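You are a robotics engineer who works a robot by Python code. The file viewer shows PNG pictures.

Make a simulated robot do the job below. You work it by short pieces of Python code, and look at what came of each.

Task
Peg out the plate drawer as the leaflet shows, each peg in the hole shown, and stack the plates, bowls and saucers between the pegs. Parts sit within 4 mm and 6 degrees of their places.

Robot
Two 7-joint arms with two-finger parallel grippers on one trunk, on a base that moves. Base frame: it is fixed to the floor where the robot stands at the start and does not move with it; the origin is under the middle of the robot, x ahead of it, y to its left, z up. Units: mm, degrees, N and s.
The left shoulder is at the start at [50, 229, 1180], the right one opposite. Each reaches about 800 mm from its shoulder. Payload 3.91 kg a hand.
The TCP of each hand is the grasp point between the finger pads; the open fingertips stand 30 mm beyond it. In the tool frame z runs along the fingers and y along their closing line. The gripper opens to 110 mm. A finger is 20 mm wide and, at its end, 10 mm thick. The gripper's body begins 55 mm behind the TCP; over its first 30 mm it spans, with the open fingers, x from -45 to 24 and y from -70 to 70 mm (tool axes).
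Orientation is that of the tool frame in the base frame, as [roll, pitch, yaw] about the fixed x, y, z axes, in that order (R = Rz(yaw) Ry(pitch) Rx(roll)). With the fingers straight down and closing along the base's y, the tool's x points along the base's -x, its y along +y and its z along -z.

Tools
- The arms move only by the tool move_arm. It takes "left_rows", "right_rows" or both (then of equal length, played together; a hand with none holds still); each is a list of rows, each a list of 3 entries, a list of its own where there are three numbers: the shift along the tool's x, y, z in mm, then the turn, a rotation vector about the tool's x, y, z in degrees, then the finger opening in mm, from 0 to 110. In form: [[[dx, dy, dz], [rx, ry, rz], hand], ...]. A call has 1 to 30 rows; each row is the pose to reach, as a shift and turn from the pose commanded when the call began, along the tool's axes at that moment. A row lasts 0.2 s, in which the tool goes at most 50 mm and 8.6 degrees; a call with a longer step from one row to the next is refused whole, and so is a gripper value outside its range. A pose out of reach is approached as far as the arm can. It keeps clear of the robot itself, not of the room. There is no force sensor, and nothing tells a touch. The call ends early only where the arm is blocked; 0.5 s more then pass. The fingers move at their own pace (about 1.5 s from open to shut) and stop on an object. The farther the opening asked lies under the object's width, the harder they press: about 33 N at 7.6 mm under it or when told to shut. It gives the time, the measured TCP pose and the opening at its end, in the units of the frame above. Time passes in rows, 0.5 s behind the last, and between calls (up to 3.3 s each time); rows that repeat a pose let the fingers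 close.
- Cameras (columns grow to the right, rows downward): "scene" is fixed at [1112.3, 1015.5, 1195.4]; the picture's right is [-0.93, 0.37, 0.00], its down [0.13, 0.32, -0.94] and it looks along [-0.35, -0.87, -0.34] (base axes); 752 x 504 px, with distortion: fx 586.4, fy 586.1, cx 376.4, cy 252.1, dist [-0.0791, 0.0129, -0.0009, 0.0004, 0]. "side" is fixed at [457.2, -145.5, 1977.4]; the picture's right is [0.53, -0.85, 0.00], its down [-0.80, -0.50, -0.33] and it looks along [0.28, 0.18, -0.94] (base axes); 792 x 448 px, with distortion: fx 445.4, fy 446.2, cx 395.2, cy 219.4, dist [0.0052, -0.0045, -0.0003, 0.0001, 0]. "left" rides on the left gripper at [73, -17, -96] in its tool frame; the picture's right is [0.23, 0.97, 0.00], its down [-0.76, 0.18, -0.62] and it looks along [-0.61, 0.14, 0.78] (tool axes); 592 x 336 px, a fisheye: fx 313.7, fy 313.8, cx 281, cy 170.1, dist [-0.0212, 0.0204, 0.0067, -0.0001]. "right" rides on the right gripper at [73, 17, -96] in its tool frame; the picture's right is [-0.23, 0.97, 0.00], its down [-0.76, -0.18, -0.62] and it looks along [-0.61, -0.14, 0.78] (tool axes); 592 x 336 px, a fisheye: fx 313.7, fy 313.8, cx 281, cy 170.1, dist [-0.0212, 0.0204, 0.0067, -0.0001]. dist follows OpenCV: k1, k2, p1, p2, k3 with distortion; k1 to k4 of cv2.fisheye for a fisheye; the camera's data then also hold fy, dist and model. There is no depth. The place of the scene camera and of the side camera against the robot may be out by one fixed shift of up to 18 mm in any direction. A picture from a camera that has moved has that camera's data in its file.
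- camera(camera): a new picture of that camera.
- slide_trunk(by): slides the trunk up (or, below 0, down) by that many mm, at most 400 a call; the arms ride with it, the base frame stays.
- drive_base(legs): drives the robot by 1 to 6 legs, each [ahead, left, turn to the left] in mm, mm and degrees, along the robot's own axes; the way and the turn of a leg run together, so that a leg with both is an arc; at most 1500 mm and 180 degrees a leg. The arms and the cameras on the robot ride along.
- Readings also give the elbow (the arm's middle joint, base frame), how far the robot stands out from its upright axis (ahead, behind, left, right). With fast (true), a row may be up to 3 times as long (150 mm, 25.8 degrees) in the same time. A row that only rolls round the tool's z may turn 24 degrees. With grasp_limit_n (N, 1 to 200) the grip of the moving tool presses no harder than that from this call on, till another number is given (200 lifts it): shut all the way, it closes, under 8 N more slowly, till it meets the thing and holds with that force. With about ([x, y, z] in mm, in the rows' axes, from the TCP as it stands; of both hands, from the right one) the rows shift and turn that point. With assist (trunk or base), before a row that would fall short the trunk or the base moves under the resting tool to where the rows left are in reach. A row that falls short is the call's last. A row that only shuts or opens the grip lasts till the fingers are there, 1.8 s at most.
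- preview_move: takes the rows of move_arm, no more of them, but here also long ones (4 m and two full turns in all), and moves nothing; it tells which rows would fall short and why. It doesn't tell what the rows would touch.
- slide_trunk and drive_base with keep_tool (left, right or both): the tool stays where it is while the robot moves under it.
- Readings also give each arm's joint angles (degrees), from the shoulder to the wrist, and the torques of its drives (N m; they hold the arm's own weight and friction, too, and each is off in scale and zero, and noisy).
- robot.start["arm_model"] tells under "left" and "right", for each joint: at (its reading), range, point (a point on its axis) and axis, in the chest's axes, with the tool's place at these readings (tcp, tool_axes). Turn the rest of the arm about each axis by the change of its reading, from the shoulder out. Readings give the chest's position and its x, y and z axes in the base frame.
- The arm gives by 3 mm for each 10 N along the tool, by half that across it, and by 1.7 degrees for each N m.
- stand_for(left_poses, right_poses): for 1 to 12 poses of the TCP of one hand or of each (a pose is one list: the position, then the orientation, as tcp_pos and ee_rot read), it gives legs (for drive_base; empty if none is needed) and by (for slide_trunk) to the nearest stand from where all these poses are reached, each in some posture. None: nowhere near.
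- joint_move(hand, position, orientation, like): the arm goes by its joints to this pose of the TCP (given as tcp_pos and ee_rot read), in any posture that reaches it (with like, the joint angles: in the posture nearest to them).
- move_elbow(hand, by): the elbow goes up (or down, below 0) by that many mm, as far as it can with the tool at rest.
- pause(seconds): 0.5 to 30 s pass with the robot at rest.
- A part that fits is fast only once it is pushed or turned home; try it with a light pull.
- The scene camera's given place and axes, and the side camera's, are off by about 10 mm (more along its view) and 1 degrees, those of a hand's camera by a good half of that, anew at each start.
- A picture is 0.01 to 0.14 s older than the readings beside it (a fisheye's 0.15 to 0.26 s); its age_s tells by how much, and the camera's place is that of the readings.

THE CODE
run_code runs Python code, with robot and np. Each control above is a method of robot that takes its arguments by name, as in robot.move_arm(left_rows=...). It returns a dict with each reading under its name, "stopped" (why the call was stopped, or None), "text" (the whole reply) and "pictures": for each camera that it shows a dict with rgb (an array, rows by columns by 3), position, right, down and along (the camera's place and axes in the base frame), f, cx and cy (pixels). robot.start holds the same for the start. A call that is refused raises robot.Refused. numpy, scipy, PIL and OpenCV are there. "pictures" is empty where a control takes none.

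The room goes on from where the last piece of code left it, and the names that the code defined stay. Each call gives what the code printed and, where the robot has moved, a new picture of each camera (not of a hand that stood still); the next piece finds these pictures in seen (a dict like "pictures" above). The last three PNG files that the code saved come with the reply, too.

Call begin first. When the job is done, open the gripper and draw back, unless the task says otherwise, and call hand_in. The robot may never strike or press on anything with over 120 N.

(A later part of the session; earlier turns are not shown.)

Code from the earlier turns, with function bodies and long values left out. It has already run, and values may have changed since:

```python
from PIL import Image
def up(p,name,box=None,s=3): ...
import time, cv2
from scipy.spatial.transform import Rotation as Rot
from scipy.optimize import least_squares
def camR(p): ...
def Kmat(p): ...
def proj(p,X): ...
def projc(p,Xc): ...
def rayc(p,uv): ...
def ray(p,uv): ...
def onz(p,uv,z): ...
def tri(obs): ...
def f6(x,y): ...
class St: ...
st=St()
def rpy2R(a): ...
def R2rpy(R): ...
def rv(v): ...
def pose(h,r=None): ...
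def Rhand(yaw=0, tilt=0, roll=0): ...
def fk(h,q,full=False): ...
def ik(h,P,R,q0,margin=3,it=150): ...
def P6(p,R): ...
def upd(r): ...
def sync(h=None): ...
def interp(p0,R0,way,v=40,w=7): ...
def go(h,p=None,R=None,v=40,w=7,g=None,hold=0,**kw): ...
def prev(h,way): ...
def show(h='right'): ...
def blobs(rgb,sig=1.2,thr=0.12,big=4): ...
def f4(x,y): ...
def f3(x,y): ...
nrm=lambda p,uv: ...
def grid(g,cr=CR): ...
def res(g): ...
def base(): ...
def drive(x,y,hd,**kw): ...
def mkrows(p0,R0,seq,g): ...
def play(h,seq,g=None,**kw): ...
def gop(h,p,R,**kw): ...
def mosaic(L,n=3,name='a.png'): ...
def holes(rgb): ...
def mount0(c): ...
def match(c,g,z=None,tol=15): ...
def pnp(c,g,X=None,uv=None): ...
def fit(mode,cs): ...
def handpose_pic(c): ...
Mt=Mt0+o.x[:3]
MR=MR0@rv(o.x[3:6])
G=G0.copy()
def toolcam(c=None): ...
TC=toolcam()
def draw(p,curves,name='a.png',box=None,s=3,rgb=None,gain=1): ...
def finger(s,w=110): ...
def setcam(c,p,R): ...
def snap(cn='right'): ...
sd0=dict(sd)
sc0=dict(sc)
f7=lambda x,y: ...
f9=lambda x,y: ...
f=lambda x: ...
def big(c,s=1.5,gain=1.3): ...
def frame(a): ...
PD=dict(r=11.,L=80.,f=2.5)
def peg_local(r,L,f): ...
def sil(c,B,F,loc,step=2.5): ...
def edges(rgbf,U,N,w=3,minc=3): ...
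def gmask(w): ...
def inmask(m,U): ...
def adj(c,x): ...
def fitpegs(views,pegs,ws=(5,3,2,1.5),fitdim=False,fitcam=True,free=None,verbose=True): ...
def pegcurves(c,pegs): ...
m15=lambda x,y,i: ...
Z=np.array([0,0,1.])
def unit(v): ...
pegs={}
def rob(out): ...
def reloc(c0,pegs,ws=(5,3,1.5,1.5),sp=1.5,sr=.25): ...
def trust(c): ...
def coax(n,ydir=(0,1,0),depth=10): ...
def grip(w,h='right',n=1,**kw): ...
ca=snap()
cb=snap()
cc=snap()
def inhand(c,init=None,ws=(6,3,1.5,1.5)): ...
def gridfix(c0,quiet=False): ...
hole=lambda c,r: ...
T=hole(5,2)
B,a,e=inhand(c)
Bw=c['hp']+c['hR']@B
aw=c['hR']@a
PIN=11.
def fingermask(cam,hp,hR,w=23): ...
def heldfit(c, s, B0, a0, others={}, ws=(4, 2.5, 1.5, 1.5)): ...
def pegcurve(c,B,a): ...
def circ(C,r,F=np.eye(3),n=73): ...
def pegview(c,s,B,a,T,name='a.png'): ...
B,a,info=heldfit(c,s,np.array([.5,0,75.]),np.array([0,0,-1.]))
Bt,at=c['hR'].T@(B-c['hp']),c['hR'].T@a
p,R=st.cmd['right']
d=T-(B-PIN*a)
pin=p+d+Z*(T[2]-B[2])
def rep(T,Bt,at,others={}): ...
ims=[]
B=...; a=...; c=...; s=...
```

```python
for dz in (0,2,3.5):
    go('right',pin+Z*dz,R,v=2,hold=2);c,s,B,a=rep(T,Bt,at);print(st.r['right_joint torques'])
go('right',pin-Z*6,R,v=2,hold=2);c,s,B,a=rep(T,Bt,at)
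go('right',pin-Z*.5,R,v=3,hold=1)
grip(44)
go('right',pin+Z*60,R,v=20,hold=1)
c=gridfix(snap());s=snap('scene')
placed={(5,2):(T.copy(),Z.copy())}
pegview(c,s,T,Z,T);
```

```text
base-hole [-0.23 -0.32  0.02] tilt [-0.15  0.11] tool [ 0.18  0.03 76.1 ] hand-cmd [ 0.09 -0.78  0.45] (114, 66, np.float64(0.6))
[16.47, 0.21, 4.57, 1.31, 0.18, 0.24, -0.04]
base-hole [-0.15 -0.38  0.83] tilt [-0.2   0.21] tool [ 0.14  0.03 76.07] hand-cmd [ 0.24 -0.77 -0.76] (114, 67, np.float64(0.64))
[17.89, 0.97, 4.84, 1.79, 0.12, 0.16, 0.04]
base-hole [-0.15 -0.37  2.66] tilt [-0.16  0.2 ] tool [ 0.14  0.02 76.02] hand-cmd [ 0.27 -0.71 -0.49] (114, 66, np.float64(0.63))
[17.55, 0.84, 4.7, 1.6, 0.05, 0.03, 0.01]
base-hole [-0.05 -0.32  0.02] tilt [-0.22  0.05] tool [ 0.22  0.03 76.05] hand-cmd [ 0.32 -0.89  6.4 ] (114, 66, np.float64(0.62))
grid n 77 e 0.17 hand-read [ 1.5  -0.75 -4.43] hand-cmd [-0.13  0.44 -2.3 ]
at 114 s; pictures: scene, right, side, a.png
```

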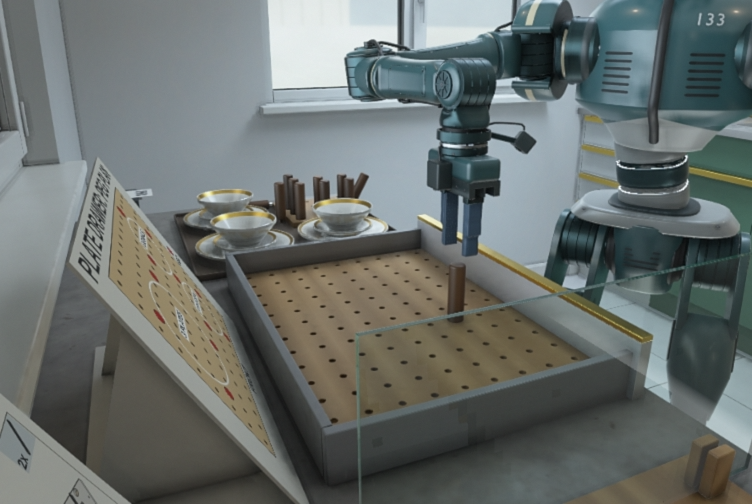

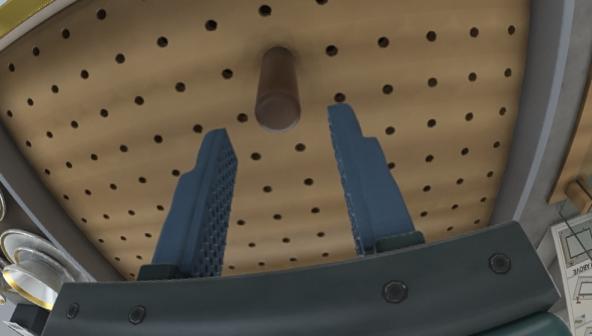

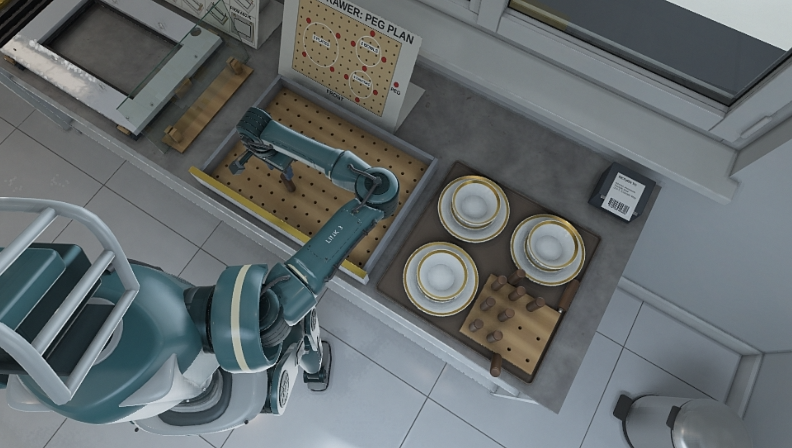

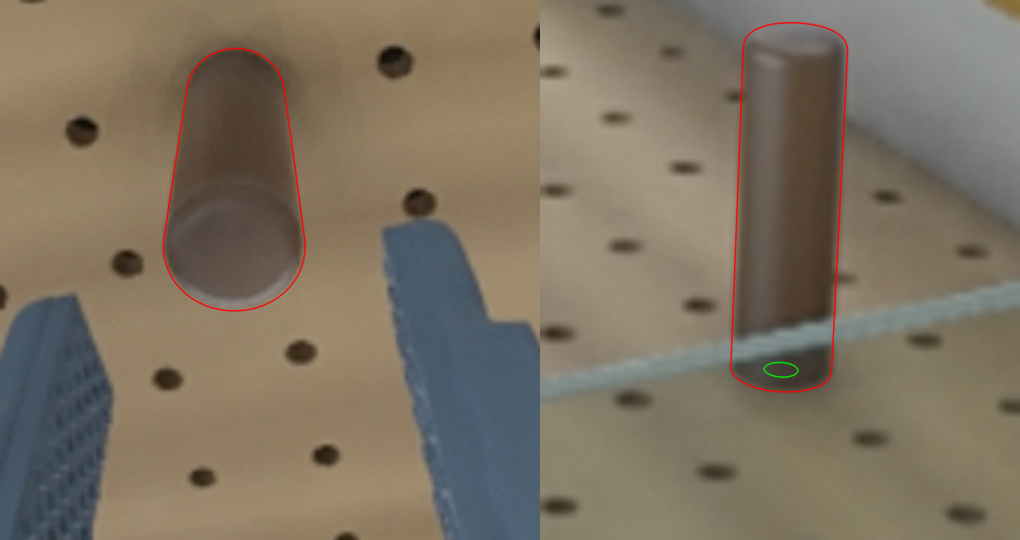

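```python
def topose(p,R,h='right',**kw):
    sync(h);gop(h,p,R,**kw)
def pick(n,ydir=(0,1,0),depth=10,wopen=40,pre=55):
    pg,Rg=coax(n,ydir,depth)
    gop('right',pg-Rg[:,2]*pre,Rg,g=wopen,hold=3,v=25)
    c=reloc(snap(),pegs);trust(c)
    if np.linalg.norm(c['hp']-(pg-Rg[:,2]*pre))>7: raise RuntimeError('large offset')
    go('right',pg-Rg[:,2]*(pre-5),Rg,hold=1)
    go('right',pg,Rg,v=12,hold=2)
    c=reloc(snap(),pegs);off=Rg.T@(c['hp']-pg);print('off in tool',off)
    if abs(off[1])>.5 or abs(off[0])>1.5:
        trust(c);go('right',pg,Rg,v=3,hold=2);c=reloc(snap(),pegs);off=Rg.T@(c['hp']-pg);print('off in tool',off)
    trust(c);B,a=pegs[n];st.Bt=c['hR'].T@(B-c['hp']);st.Bt[1]=0;st.at=c['hR'].T@a;st.at[1]=0;st.at=unit(st.at)
    im=draw(c,pegcurves(c,pegs),None,(130,20,450,290),2,gain=1.3)
    return im
def lift(n,d=25):
    grip(0);w=st.r['right_grip_width'];print('width',w)
    if not 20<w<25: raise RuntimeError('bad width')
    p,R=st.cmd['right'];go('right',p-R[:,2]*d,R,v=5,hold=1);pegs.pop(n)
    c=snap();return draw(c,pegcurves(c,pegs),None,(130,20,450,290),2,gain=1.3)
p,R=st.cmd['right'];topose([700,250,1050],Rhand(10,0))
drive(110,-130,10)
topose([540,-335,1000],Rhand(0,15))
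i1=pick('leanL');mosaic([i1],1)
```

```text
base [ 105.7 -130.7   10.2] [103.4, -126.9, 1187.2] [417.0, 295.0, 566.0, 570.0]
reloc n 378 rms 0.72 d [ 1.12 -0.64  0.17  0.02  0.14  0.06] hand-cmd [ 2.36 -2.09  0.7 ] [ 0.03  0.3  -0.04]
reloc n 363 rms 0.85 d [ 1.93 -1.02 -0.13 -0.    0.18  0.23] hand-cmd [ 0.32 -1.09 -0.66] [-0.17 -0.21  0.05]
off in tool [ 0.05 -1.09  0.74]
reloc n 347 rms 0.8 d [ 0.48 -0.86 -0.21  0.06  0.12  0.22] hand-cmd [-0.42  0.59 -0.67] [-0.09 -0.29  0.05]
off in tool [0.69 0.59 0.37]
at 124 s; pictures: scene, right, left, side, a.png
```

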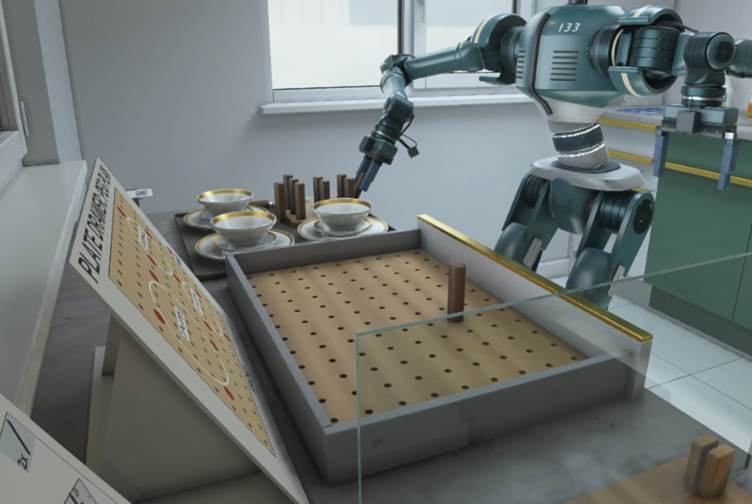

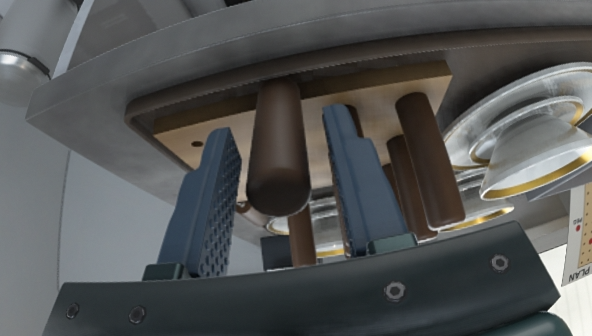

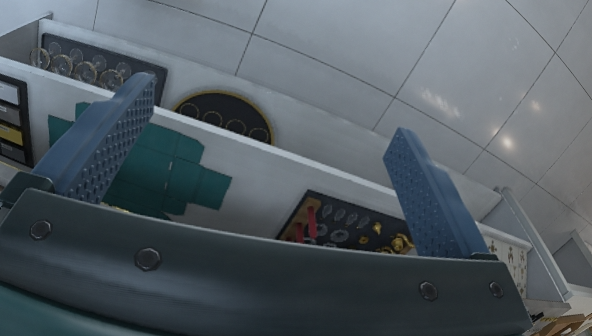

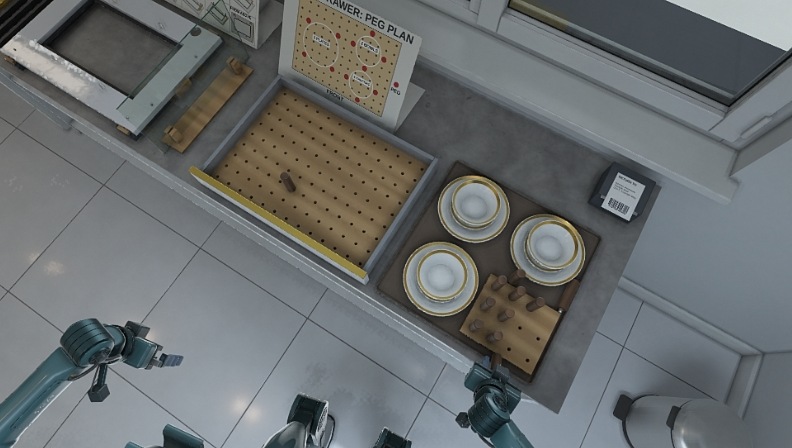

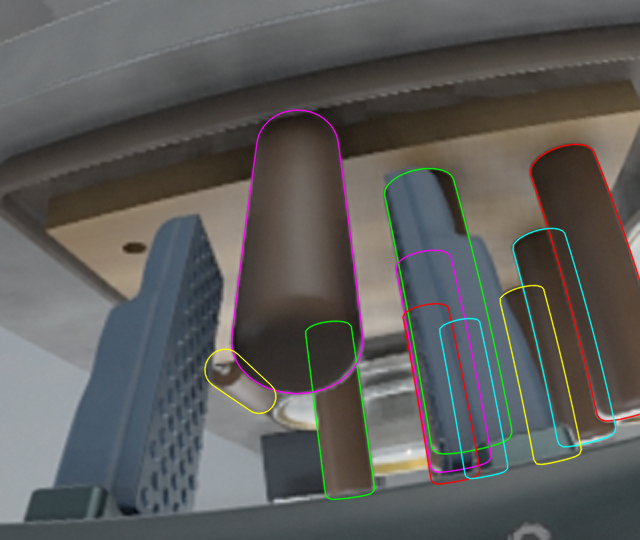

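```python
def hover(cr,R=None,zt=1030):
    T=hole(*cr);R=Rhand(0,0) if R is None else R
    # hand pose that makes the held peg upright with its base at T
    def hand_for(Bw,R): 
        a=R@st.at;ax=np.cross(a,Z);Rn=Rot.from_rotvec(ax/max(np.linalg.norm(ax),1e-9)*np.arccos(np.clip(a@Z,-1,1))).as_matrix()@R
        return Bw-Rn@st.Bt,Rn
    p,Rn=hand_for(T+Z*(PIN+18),R)
    topose([p[0],p[1],max(zt,p[2])],Rn);gop('right',p,Rn,v=25,hold=2)
    c=gridfix(snap());trust(c)
    for it in range(5):
        p,Rn=hand_for(T+Z*(PIN+4),R);go('right',p,Rn,v=6,hold=2)
        c=gridfix(snap(),True);s=snap('scene');B,a,info=heldfit(c,s,st.Bt,st.at,placed)
        st.Bt,st.at=c['hR'].T@(B-c['hp']),c['hR'].T@a;e=B-PIN*a-T;trust(c)
        print('tip err',e,'tilt',np.degrees(a[:2]),'tool',st.Bt,info[:3])
        if np.hypot(*e[:2])<.45 and np.degrees(np.hypot(*a[:2]))<.7: break
    else:
        if np.hypot(*e[:2])>.9: raise RuntimeError('no convergence')
    st.pin=c['hp']+np.r_[-e[:2]*.5,T[2]-B[2]];st.Rin=c['hR'];st.T=T
    return pegview(c,s,B,a,T,None)
def seat():
    T=st.T
    go('right',st.pin+Z*5,st.Rin,v=2,hold=1);c,s,B,a=rep(T,st.Bt,st.at,placed)
    if B[2]-T[2]>8.5: 
        go('right',st.pin+Z*15,st.Rin,v=3);raise RuntimeError('pin not in hole')
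    go('right',st.pin-Z*6,st.Rin,v=2,hold=1);c,s,B,a=rep(T,st.Bt,st.at,placed)
    if abs(B[2]-T[2])>1.5: raise RuntimeError('not seated')
def release(cr):
    T=st.T
    go('right',st.pin-Z*.5,st.Rin,v=3,hold=1);grip(44)
    go('right',st.pin+Z*60,st.Rin,v=15,hold=2)
    c=gridfix(snap(),True);s=snap('scene');placed[cr]=(T.copy(),Z.copy())
    im=pegview(c,s,T,Z,T,None)
    go('right',[st.pin[0],st.pin[1],1040],st.Rin)
    return im
i1=lift('leanL')
p,R=st.cmd['right'];go('right',p-R[:,2]*35+Z*20,R,v=20);topose([560,-330,1050],Rhand(0,0),v=30)
drive(240,100,35)
i2=hover((11,6));seat()
mosaic([i2],1)
```

```text
width 22.9
base [237.2  98.1  34.8] [236.3, 102.0, 1187.1] [462.0, 295.0, 566.0, 561.0]
grid n 21 e 0.08 hand-read [ 1.05 -0.1   0.06] hand-cmd [ 1.32 -1.07  0.97]
tip err [0.79 0.52 3.74] tilt [ 0.38 -0.26] tool [-2.12 -0.09 74.94] (112, 57, np.float64(0.72))
tip err [-0.09  0.23  2.99] tilt [-0.01 -0.11] tool [-2.12 -0.08 74.98] (112, 55, np.float64(0.74))
base-hole [0.41 0.09 5.18] tilt [-0.12 -0.04] tool [-2.28 -0.12 75.51] hand-cmd [0.21 0.16 0.7 ] (112, 51, np.float64(0.74))
base-hole [ 0.34  0.16 -0.35] tilt [-0.07  0.19] tool [-1.95 -0.07 74.89] hand-cmd [0.65 0.33 5.56] (112, 58, np.float64(0.64))
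at 140 s; pictures: scene, right, left, side, a.png
```

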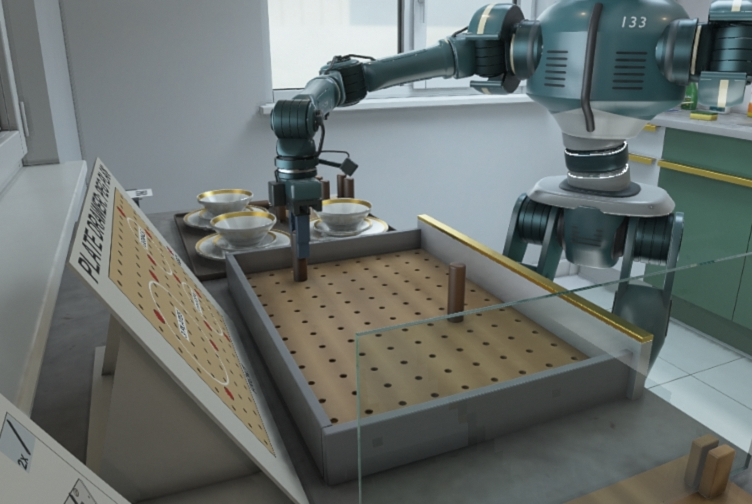

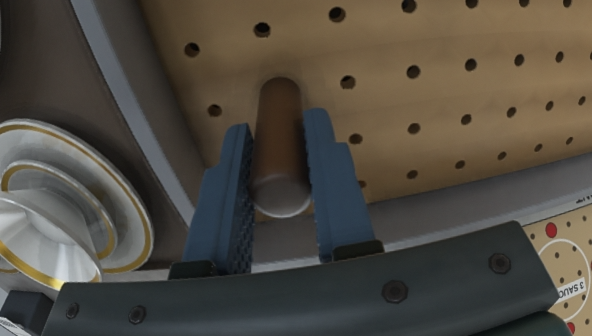

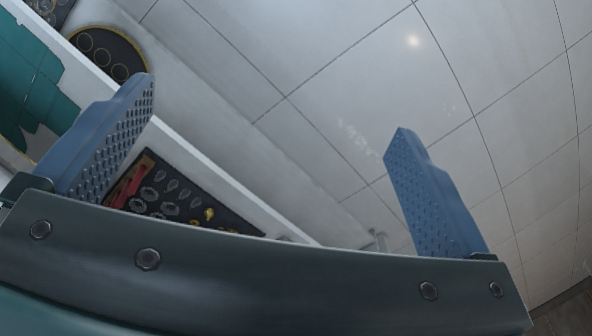

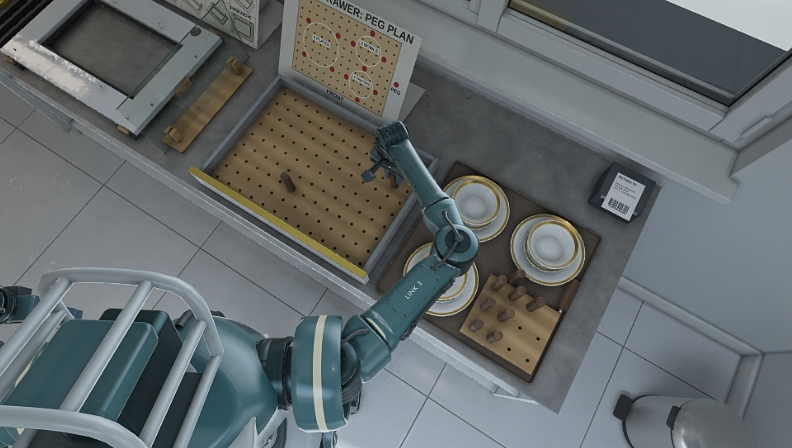

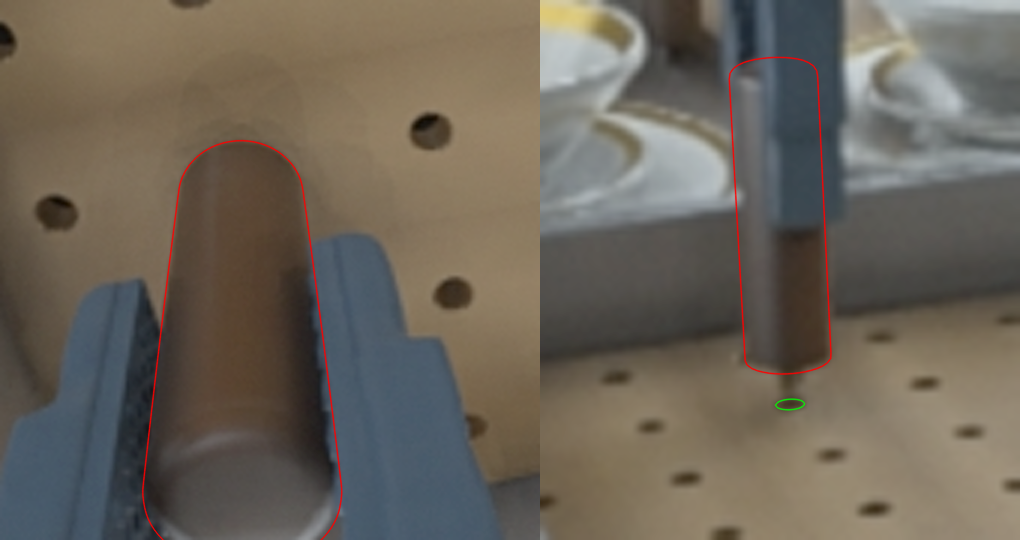

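```python
st.tol=8
def play(h,seq,g=None,**kw):
    if g is not None: st.grip[h]=float(g)
    for i in range(0,len(seq),24):
        part=seq[i:i+24];p0,R0=st.cmd[h]
        r=upd(robot.move_arm(**{h+'_rows':mkrows(p0,R0,part,st.grip[h])},**kw))
        st.cmd[h]=part[-1]
        e=np.linalg.norm(pose(h)[0]-part[-1][0]);ea=np.degrees(Rot.from_matrix(pose(h)[1].T@part[-1][1]).magnitude())
        if r.get('stopped') or e>st.tol or ea>4:
            print('OFF',h,round(e,1),round(ea,1),r['text'][:400])
            if r.get('stopped'): sync(h)
            raise RuntimeError('move fell short')
    return r
st.tol=16;T=st.T
go('right',st.pin-Z*10,st.Rin,v=2,hold=2);rep(T,st.Bt,st.at,placed);print(st.r['right_joint torques'])
go('right',st.pin+Z*3,st.Rin,v=3,hold=2);rep(T,st.Bt,st.at,placed);print(st.r['right_joint torques'])
go('right',st.pin-Z*3,st.Rin,v=3,hold=1)
def about(p,R,C,ang): Q=rv([0,0,ang]);return C+Q@(p-C),Q@R
seq=[about(st.pin-Z*3,st.Rin,T,-a) for a in np.arange(5,91,5)];play('right',seq+seq[-1:])
p9,R9=about(st.pin,st.Rin,T,-90)
go('right',p9+Z*3,R9,v=3,hold=2);show()
c=snap()
try: rep(T,st.Bt,st.at,placed)
except Exception as e: print(e)
print(st.r['right_joint torques'])
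```

```text
base-hole [ 0.42  0.25 -0.36] tilt [-0.21  0.27] tool [-1.79 -0.1  74.73] hand-cmd [0.84 0.4  9.39] (114, 55, np.float64(0.63))
[8.83, -0.38, 1.15, 0.97, 0.09, -1.58, 0.04]
base-hole [0.18 0.14 2.81] tilt [0.17 0.18] tool [-1.8  -0.09 74.67] hand-cmd [ 0.58  0.35 -0.5 ] (114, 52, np.float64(0.65))
[19.24, 2.13, 4.65, 1.36, 0.06, -0.07, 0.04]
right [878.8 125.4 897.3] [-179.5, 1.0, 90.1] g 22.9 err [-0.99  1.4  -0.57] [-0.42  0.43  0.18] q [71.5, 48.2, -78.1, 72.2, -101.2, 85.5, -31.8] elb [708.1, -114.4, 1121.6]
base-hole [ 0.34 -0.3   1.79] tilt [0.36 0.68] tool [-2.05  0.02 74.89] hand-cmd [ 0.61  0.36 -1.34] (103, 55, np.float64(0.73))
[20.02, 1.6, 5.27, 1.92, 0.12, -1.07, 0.02]
at 148 s; pictures: scene, right, side
```

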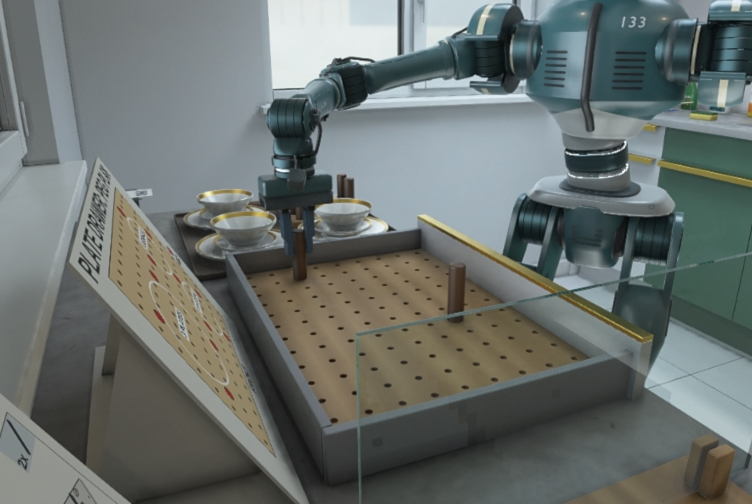

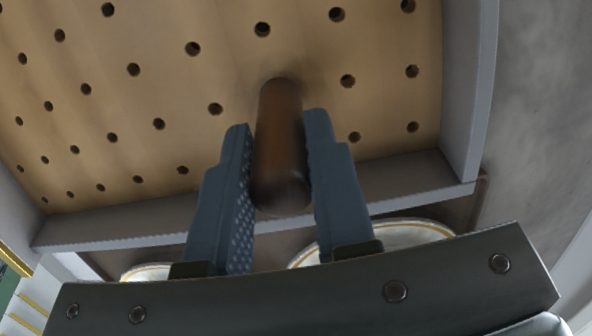

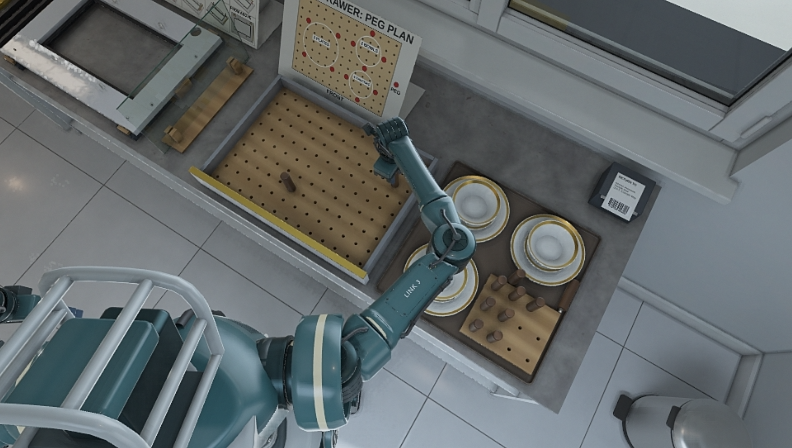

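```python
st.pin,st.Rin=p9,R9
go('right',st.pin-Z*5,st.Rin,v=2,hold=1);rep(T,st.Bt,st.at,placed)
i1=release((11,6));st.tol=12
topose([740,0,1050],Rhand(0,0))
drive(230,-80,35)
topose([800,-275,1000],Rhand(0,0))
i2=pick('stand');mosaic([np.hstack([i1,i2])],1)
```

```text
base-hole [ 0.45 -0.24 -0.41] tilt [0.25 0.49] tool [-2.    0.07 74.89] hand-cmd [0.56 0.16 4.47] (102, 56, np.float64(0.68))
base [229.6 -79.6  35.1] [229.9, -78.1, 1186.7] [405.0, 295.0, 566.0, 598.0]
reloc n 398 rms 0.75 d [-0.65 -0.84 -1.71  0.1  -0.09 -0.03] hand-cmd [-0.25  1.05 -1.59] [ 0.11 -0.01 -0.1 ]
reloc n 557 rms 0.75 d [-0.34 -0.78 -0.07  0.12  0.1   0.07] hand-cmd [ 0.71 -1.45  0.71] [ 0.15  0.08 -0.03]
off in tool [-0.72 -1.44 -0.71]
reloc n 557 rms 0.75 d [-0.43 -0.58  0.29  0.14 -0.01  0.02] hand-cmd [ 0.14 -0.21  0.69] [ 0.14  0.03 -0.07]
off in tool [-0.15 -0.21 -0.69]
at 164 s; pictures: scene, right, left, side, a.png
```

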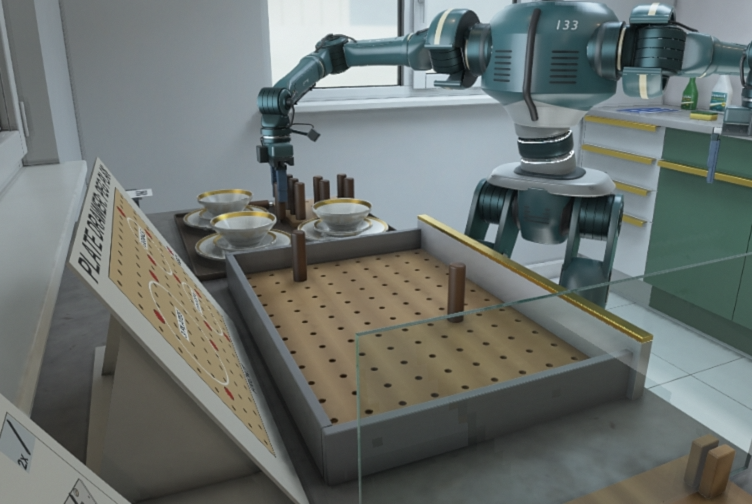

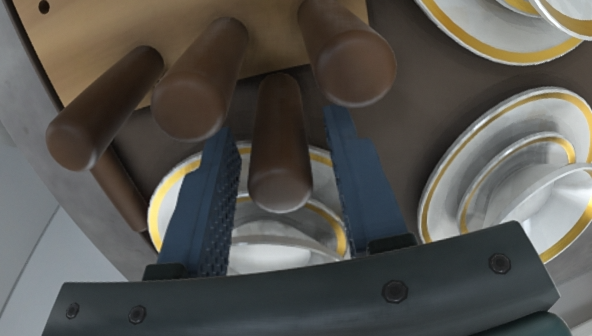

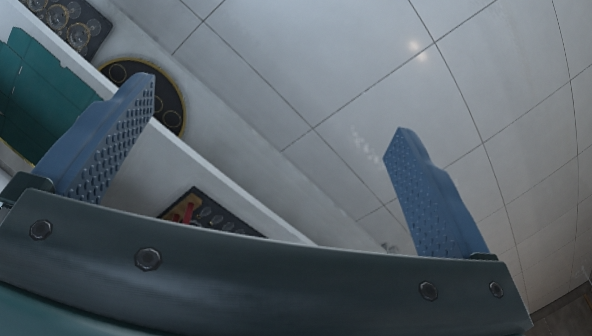

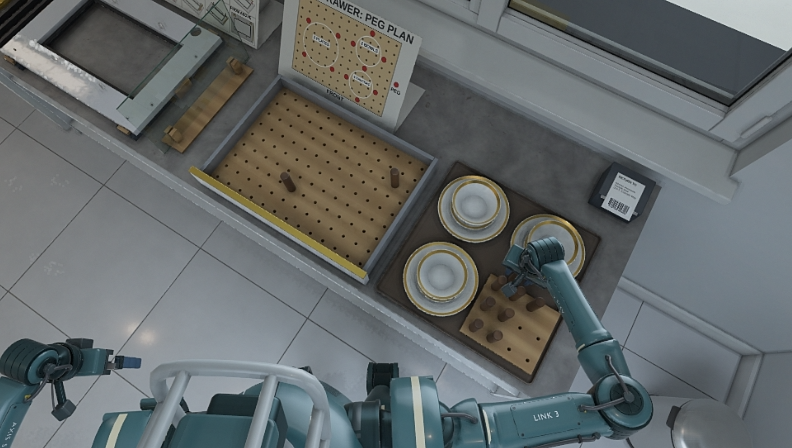

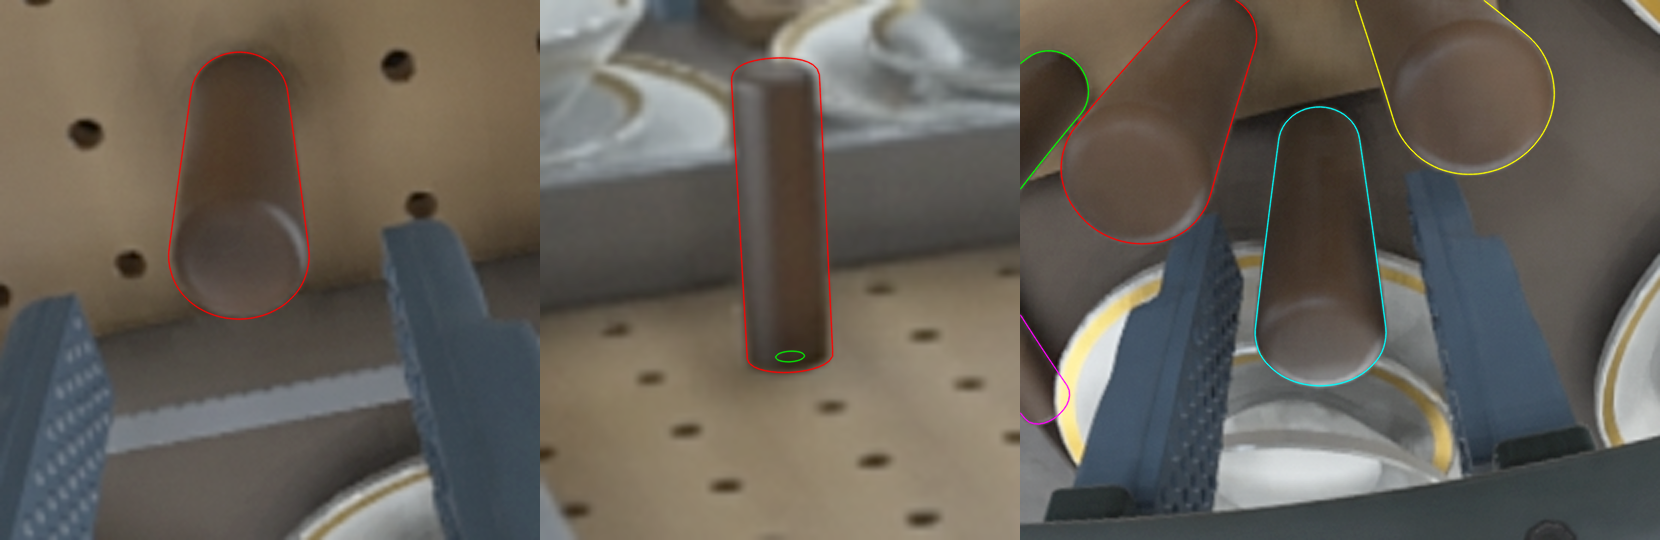

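```python
print('leaflet top right',tri([(sc0,(99,158)),(sd0,(421,38))]),'peg(9,8) dot',tri([(sc0,(121,212)),(sd0,f6(675,201))]),'dot(9,0)',tri([(sc0,(228,393)),(sd0,f6(265,325))]))
i1=lift('stand')
p,R=st.cmd['right'];go('right',[p[0],p[1],1030],R,v=20);topose([760,-150,1050],Rhand(0,0),v=30)
drive(240,230,42)
i2=hover((9,8));seat();i3=release((9,8))
mosaic([i2,i3],1)
```

```text
leaflet top right (array([1158.91,  214.69, 1063.8 ]), [0.556039126829933, 0.5560391268297917]) peg(9,8) dot (array([1137.94,  348.11, 1023.9 ]), [0.049400895556076865, 0.04940089555608461]) dot(9,0) (array([1065.62,  546.83,  895.18]), [0.7390495789814343, 0.7390495789813005])
width 22.8
base [243.4 231.9  41.4] [239.5, 231.6, 1189.5] [442.0, 295.0, 566.0, 590.0]
grid n 12 e 0.09 hand-read [ 1.65 -0.97 -1.28] hand-cmd [ 0.84  1.   -1.73]
tip err [-0.37 -0.29  4.62] tilt [-0.04 -0.61] tool [-0.06  0.37 74.88] (111, 59, np.float64(0.69))
tip err [ 1.   -0.42  4.91] tilt [-0.21  0.26] tool [-0.1   0.39 74.87] (113, 58, np.float64(0.71))
tip err [0.45 0.07 4.15] tilt [-0.59  0.4 ] tool [ 0.21  0.44 74.64] (110, 58, np.float64(0.81))
tip err [-0.89 -0.69  3.53] tilt [ 0.41 -0.43] tool [-0.15  0.37 74.72] (113, 59, np.float64(0.72))
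tip err [0.45 0.67 4.29] tilt [ 0.3  -0.25] tool [-0.12  0.43 74.92] (112, 64, np.float64(0.76))
base-hole [ 0.41 -0.26  5.36] tilt [-0.31 -0.12] tool [-0.09  0.29 75.09] hand-cmd [-0.46 -0.48  0.54] (112, 49, np.float64(0.73))
base-hole [0.33 0.16 0.14] tilt [-0.19  0.04] tool [-0.07  0.26 75.14] hand-cmd [-0.49  0.17  6.37] (114, 50, np.float64(0.71))
at 187 s; pictures: scene, right, left, side, a.png
```

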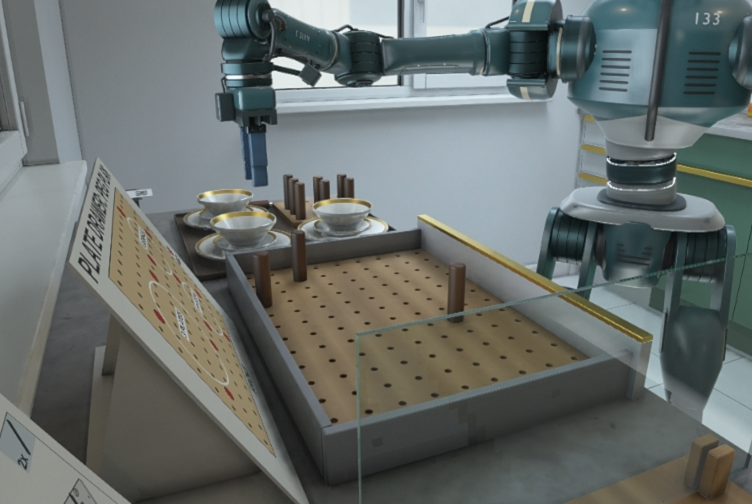

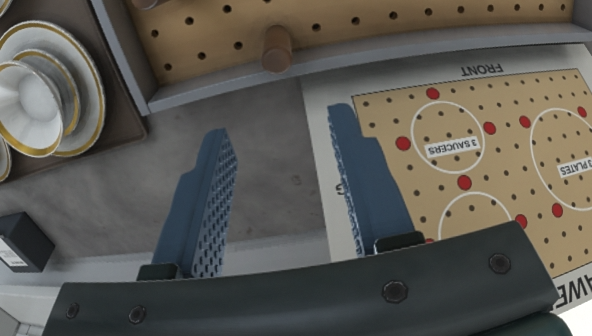

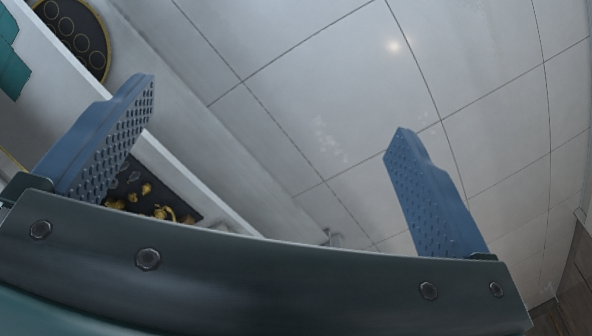

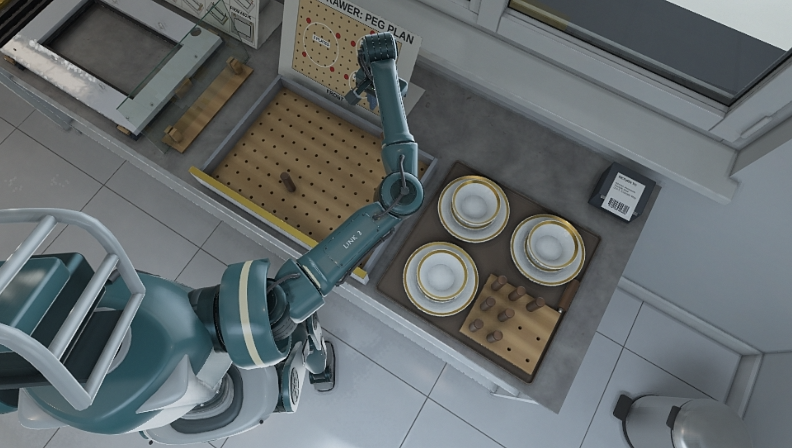

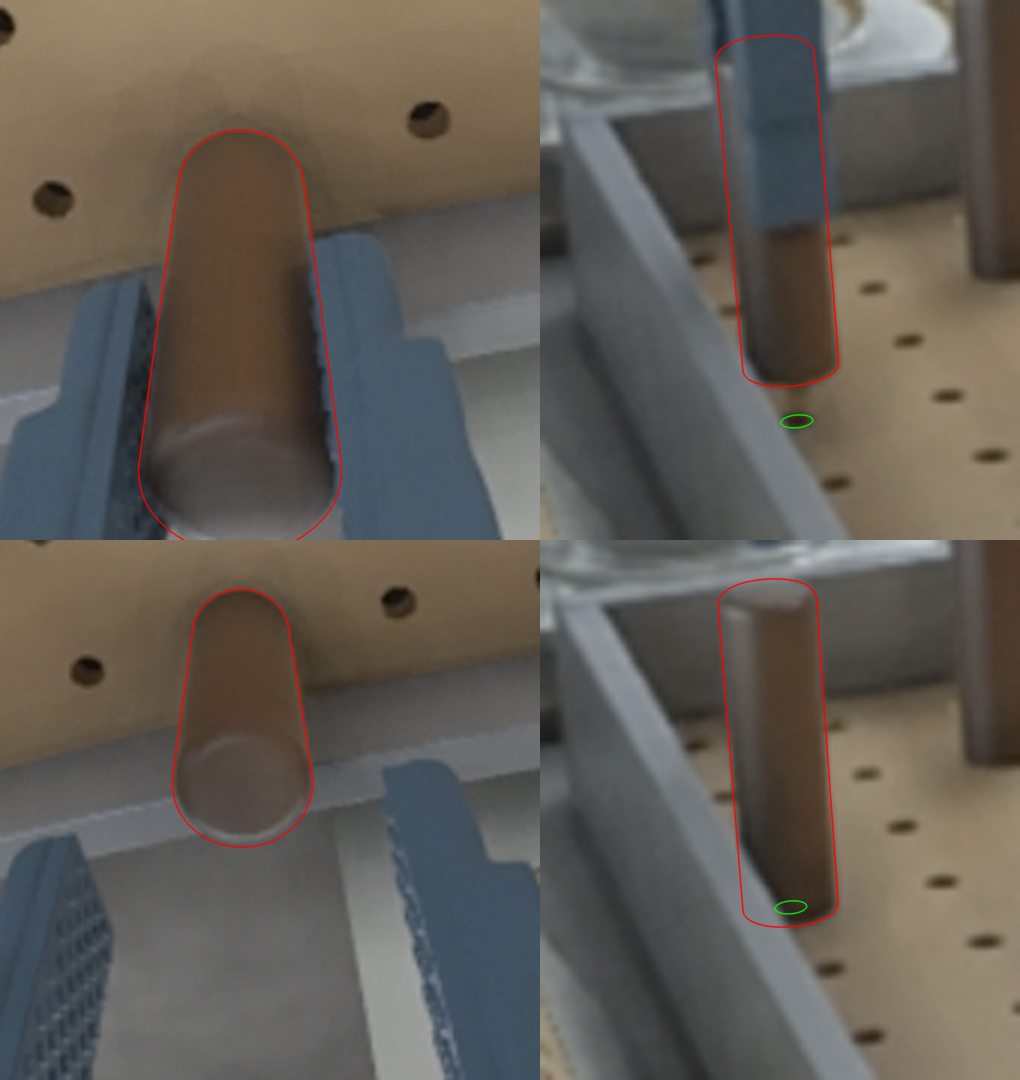

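```python
def hover(cr,R=None,zt=1030):
    T=hole(*cr);R=Rhand(0,0) if R is None else R
    def hand_for(Bw,R): 
        a=R@st.at;ax=np.cross(a,Z);Rn=Rot.from_rotvec(ax/max(np.linalg.norm(ax),1e-9)*np.arccos(np.clip(a@Z,-1,1))).as_matrix()@R
        return Bw-Rn@st.Bt,Rn
    p,Rn=hand_for(T+Z*(PIN+18),R)
    topose([p[0],p[1],max(zt,p[2])],Rn);gop('right',p,Rn,v=25,hold=2)
    c=gridfix(snap());trust(c)
    if np.linalg.norm(c['hp']-p)>8: raise RuntimeError('large offset')
    p,Rn=hand_for(T+Z*(PIN+4),R)
    for it in range(6):
        go('right',p,Rn,v=6,hold=2)
        c=gridfix(snap(),True);s=snap('scene');B,a,info=heldfit(c,s,st.Bt,st.at,placed)
        st.Bt,st.at=c['hR'].T@(B-c['hp']),c['hR'].T@a;e=B-PIN*a-T;trust(c)
        print('tip err',e,'tilt',np.degrees(a[:2]),'tool',st.Bt,info[:3])
        tl=np.degrees(np.hypot(*a[:2]))
        if np.hypot(*e[:2])<.5 and tl<1: break
        if tl>=1: p,Rn=hand_for(T+Z*(PIN+4),R)
        else: p,Rn=c['hp']-np.r_[e[:2]*.7,0],c['hR']
    else:
        if np.hypot(*e[:2])>.9: raise RuntimeError('no convergence')
    st.pin=c['hp']+np.r_[-e[:2]*.5,T[2]-B[2]];st.Rin=c['hR'];st.T=T
    return pegview(c,s,B,a,T,None)
def torob(v,z,b=None):
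    b=base() if b is None else b;p=rv([0,0,b[2]])@np.r_[v,0]+np.r_[b[:2],0];p[2]=z;return p
def fetch(n):
    topose(torob([430,-300],1050),Rhand(-60,0))
    drive(230,-80,35)
    B,a=pegs[n];topose([B[0],B[1],1000],Rhand(-90,0))
    i1=pick(n,ydir=(1,0,0));i2=lift(n,20)
    p,R=st.cmd['right'];go('right',[p[0],p[1],1030],R,v=20);topose(torob([430,-300],1050),Rhand(-30,0),v=30)
    return np.hstack([i1,i2])
i1=fetch('h00')
drive(235,100,35)
i2=hover((11,2));seat();i3=release((11,2))
Image.fromarray(i1).save('b.png');mosaic([i2,i3],1)
```

```text
base [232.3 -88.1  35. ] [232.4, -82.3, 1185.3] [490.0, 295.0, 566.0, 564.0]
reloc n 618 rms 0.73 d [-0.58  0.32  0.    0.01 -0.01 -0.1 ] hand-cmd [ 0.47 -0.08 -0.65] [-0.04 -0.3   0.01]
reloc n 631 rms 0.82 d [-1.04 -0.97 -0.52  0.06 -0.02 -0.12] hand-cmd [-0.82  0.01  0.08] [0.18 0.12 0.04]
off in tool [ 0.01 -0.83 -0.08]
reloc n 637 rms 0.82 d [ 0.01 -0.73 -0.56  0.04 -0.01 -0.08] hand-cmd [-0.17 -0.27 -0.05] [0.21 0.07 0.02]
off in tool [-0.27 -0.17  0.05]
width 22.9
base [232.3 104.5  35.6] [234.0, 104.0, 1182.3] [487.0, 295.0, 567.0, 564.0]
grid n 42 e 0.09 hand-read [ 0.24  0.37 -1.08] hand-cmd [ 0.25 -1.79 -0.11]
tip err [-0.6   0.3   2.35] tilt [ 0.31 -0.27] tool [-0.34  0.05 75.78] (116, 41, np.float64(0.66))
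tip err [-0.01 -0.91  2.58] tilt [ 0.92 -0.07] tool [-0.24  0.09 75.65] (117, 40, np.float64(0.67))
tip err [-0.49 -0.69  2.61] tilt [ 1.32 -0.23] tool [-0.16  0.12 75.53] (117, 39, np.float64(0.62))
tip err [-0.16  0.75  3.42] tilt [ 0.43 -0.4 ] tool [-0.26  0.09 75.76] (117, 40, np.float64(0.74))
tip err [0.36 0.52 4.45] tilt [ 0.26 -0.31] tool [-0.22  0.09 75.71] (117, 37, np.float64(0.65))
tip err [0.51 0.28 4.44] tilt [ 0.23 -0.3 ] tool [-0.22  0.1  75.66] (118, 37, np.float64(0.6))
base-hole [ 0.36 -0.39  4.97] tilt [ 0.51 -0.42] tool [-0.17  0.11 75.75] hand-cmd [ 0.13 -0.54  0.06] (118, 41, np.float64(0.71))
base-hole [ 0.36 -0.42 -0.13] tilt [ 0.44 -0.27] tool [ 0.06  0.12 75.35] hand-cmd [ 0.41 -0.51  5.57] (118, 42, np.float64(0.58))
at 221 s; pictures: scene, right, left, side, b.png, a.png
```

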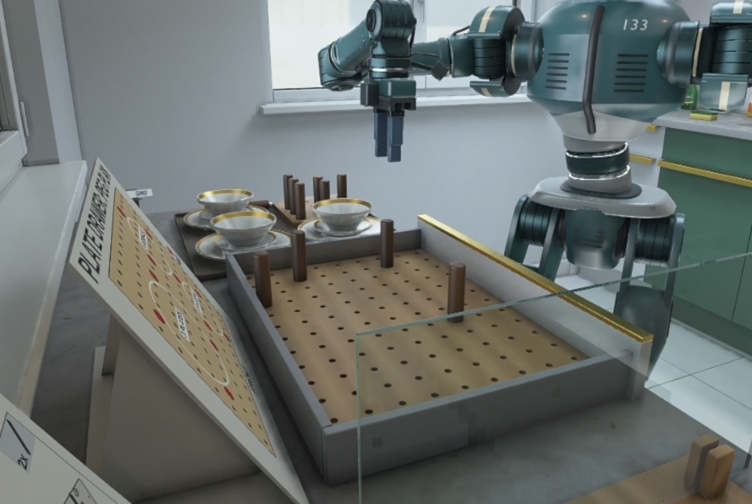

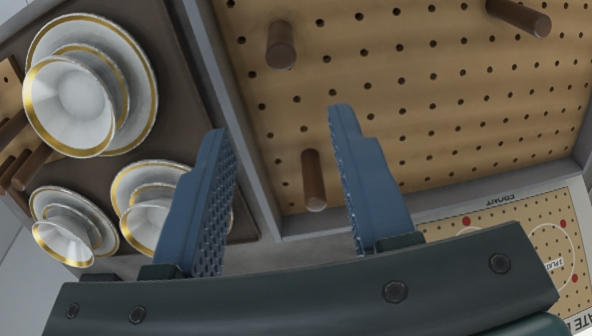

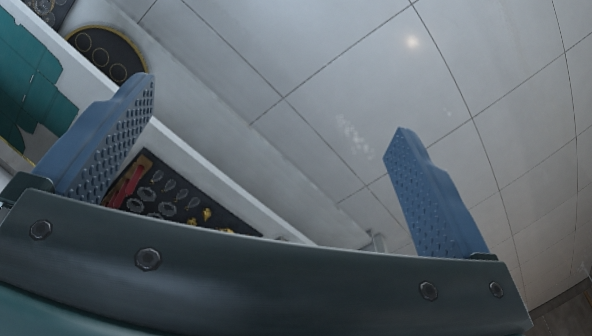

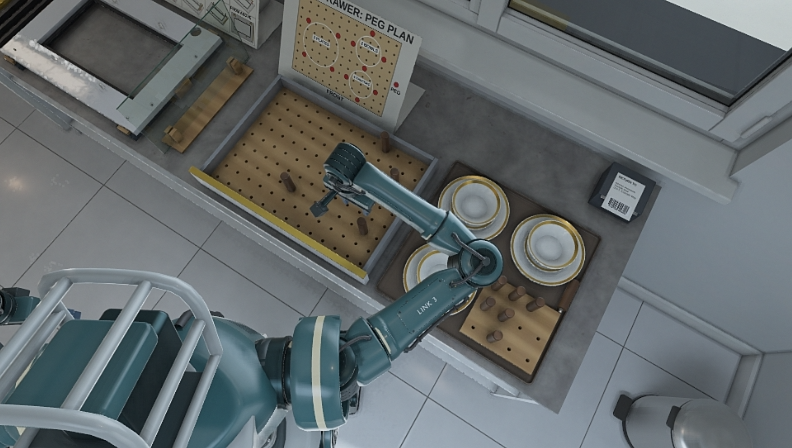

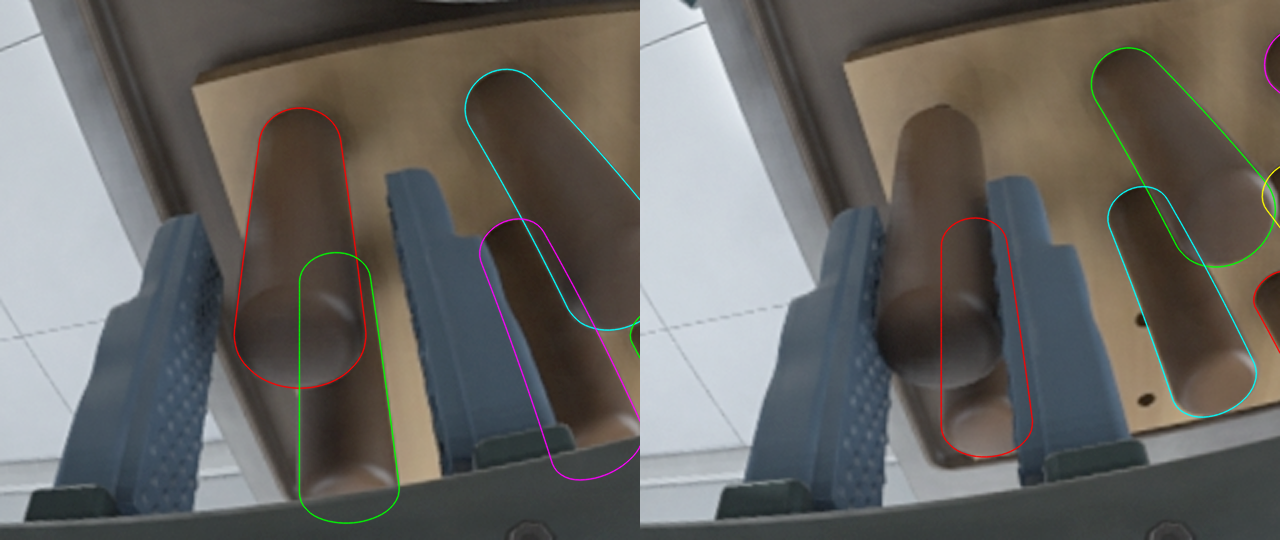

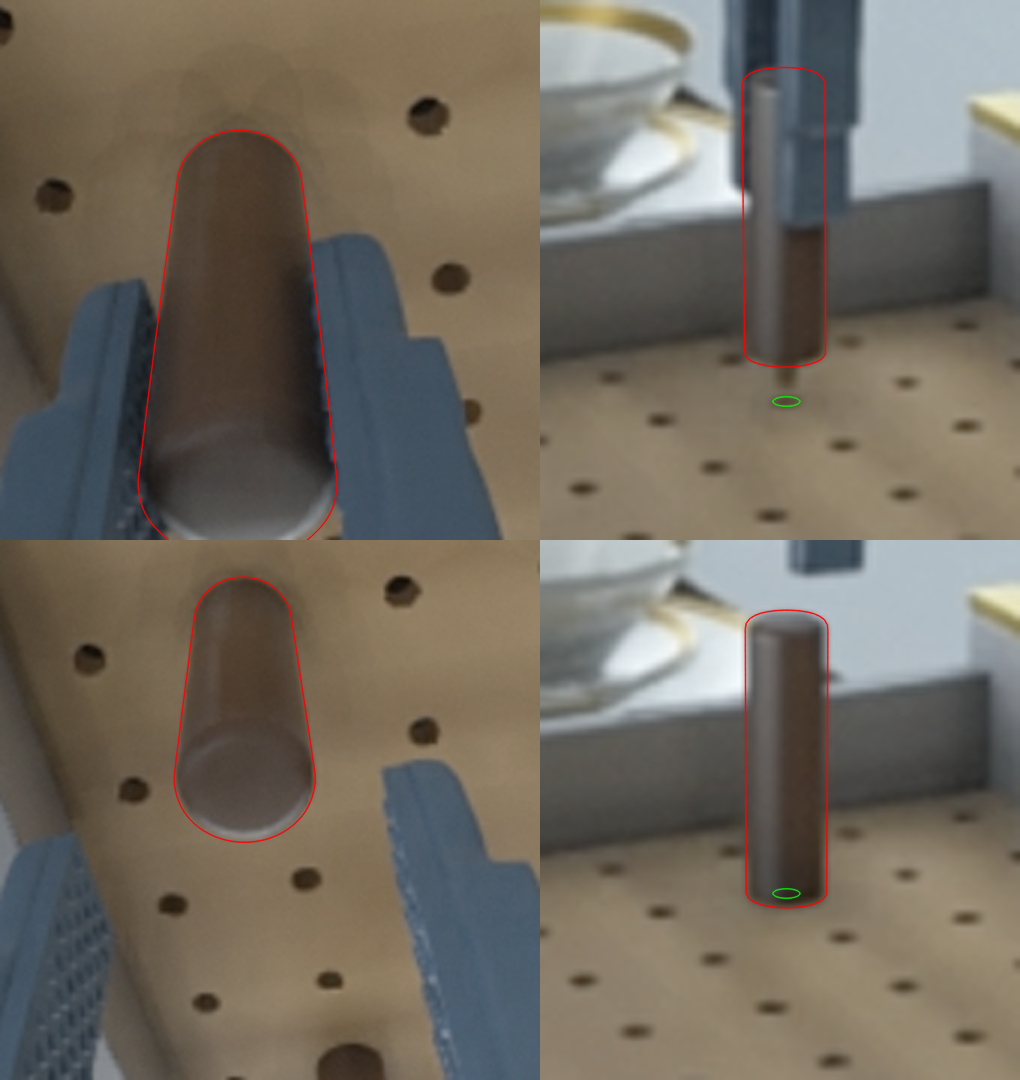

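```python
def job(n,cr,stand):
    print('---',n,cr);fetch(n);drive(*stand);hover(cr);seat();return release(cr)
ims=[job('h01',(9,0),(200,180,35)),job('h10',(9,4),(235,180,35))]
mosaic(ims,1)
```

```text
--- h01 (9, 0)
base [234.4 -80.   35.4] [234.3, -78.5, 1182.7] [490.0, 295.0, 566.0, 559.0]
reloc n 449 rms 0.69 d [-0.06 -0.33  0.27  0.07 -0.02 -0.07] hand-cmd [-0.29 -1.44 -0.87] [ 0.09 -0.06 -0.01]
reloc n 639 rms 0.73 d [-0.84  0.05  0.52  0.08  0.01  0.04] hand-cmd [ 0.15 -0.65  0.7 ] [ 0.05 -0.    0.01]
off in tool [-0.65  0.15 -0.7 ]
width 22.6
base [198.3 183.3  35.3] [196.3, 181.5, 1182.6] [490.0, 295.0, 565.0, 563.0]
grid n 37 e 0.1 hand-read [ 0.54 -1.58 -2.07] hand-cmd [ 2.32 -0.17 -2.34]
tip err [0.46 0.78 4.62] tilt [-0.43 -0.92] tool [ 0.32  1.07 74.71] (59, 37, np.float64(0.65))
tip err [0.27 0.21 4.55] tilt [ 0.03 -0.03] tool [ 0.12  0.99 74.49] (63, 38, np.float64(0.58))
base-hole [-0.33 -0.57 10.99] tilt [-0.01 -0.08] tool [ 0.2   1.16 74.53] hand-cmd [-0.5  -0.74  6.03] (55, 35, np.float64(0.53))
Traceback (most recent call last):
  File "code37", line 3, in <module>
    ims=[job('h01',(9,0),(200,180,35)),job('h10',(9,4),(235,180,35))]
         ~~~^^^^^^^^^^^^^^^^^^^^^^^^^^
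  File "code37", line 2, in job
    print('---',n,cr);fetch(n);drive(*stand);hover(cr);seat();return release(cr)
                                                       ~~~~^^
  File "code32", line 24, in seat
    go('right',st.pin+Z*15,st.Rin,v=3);raise RuntimeError('pin not in hole')
                                       ^^^^^^^^^^^^^^^^^^^^^^^^^^^^^^^^^^^^^
RuntimeError: pin not in hole
at 247 s; pictures: scene, right, left, side
```

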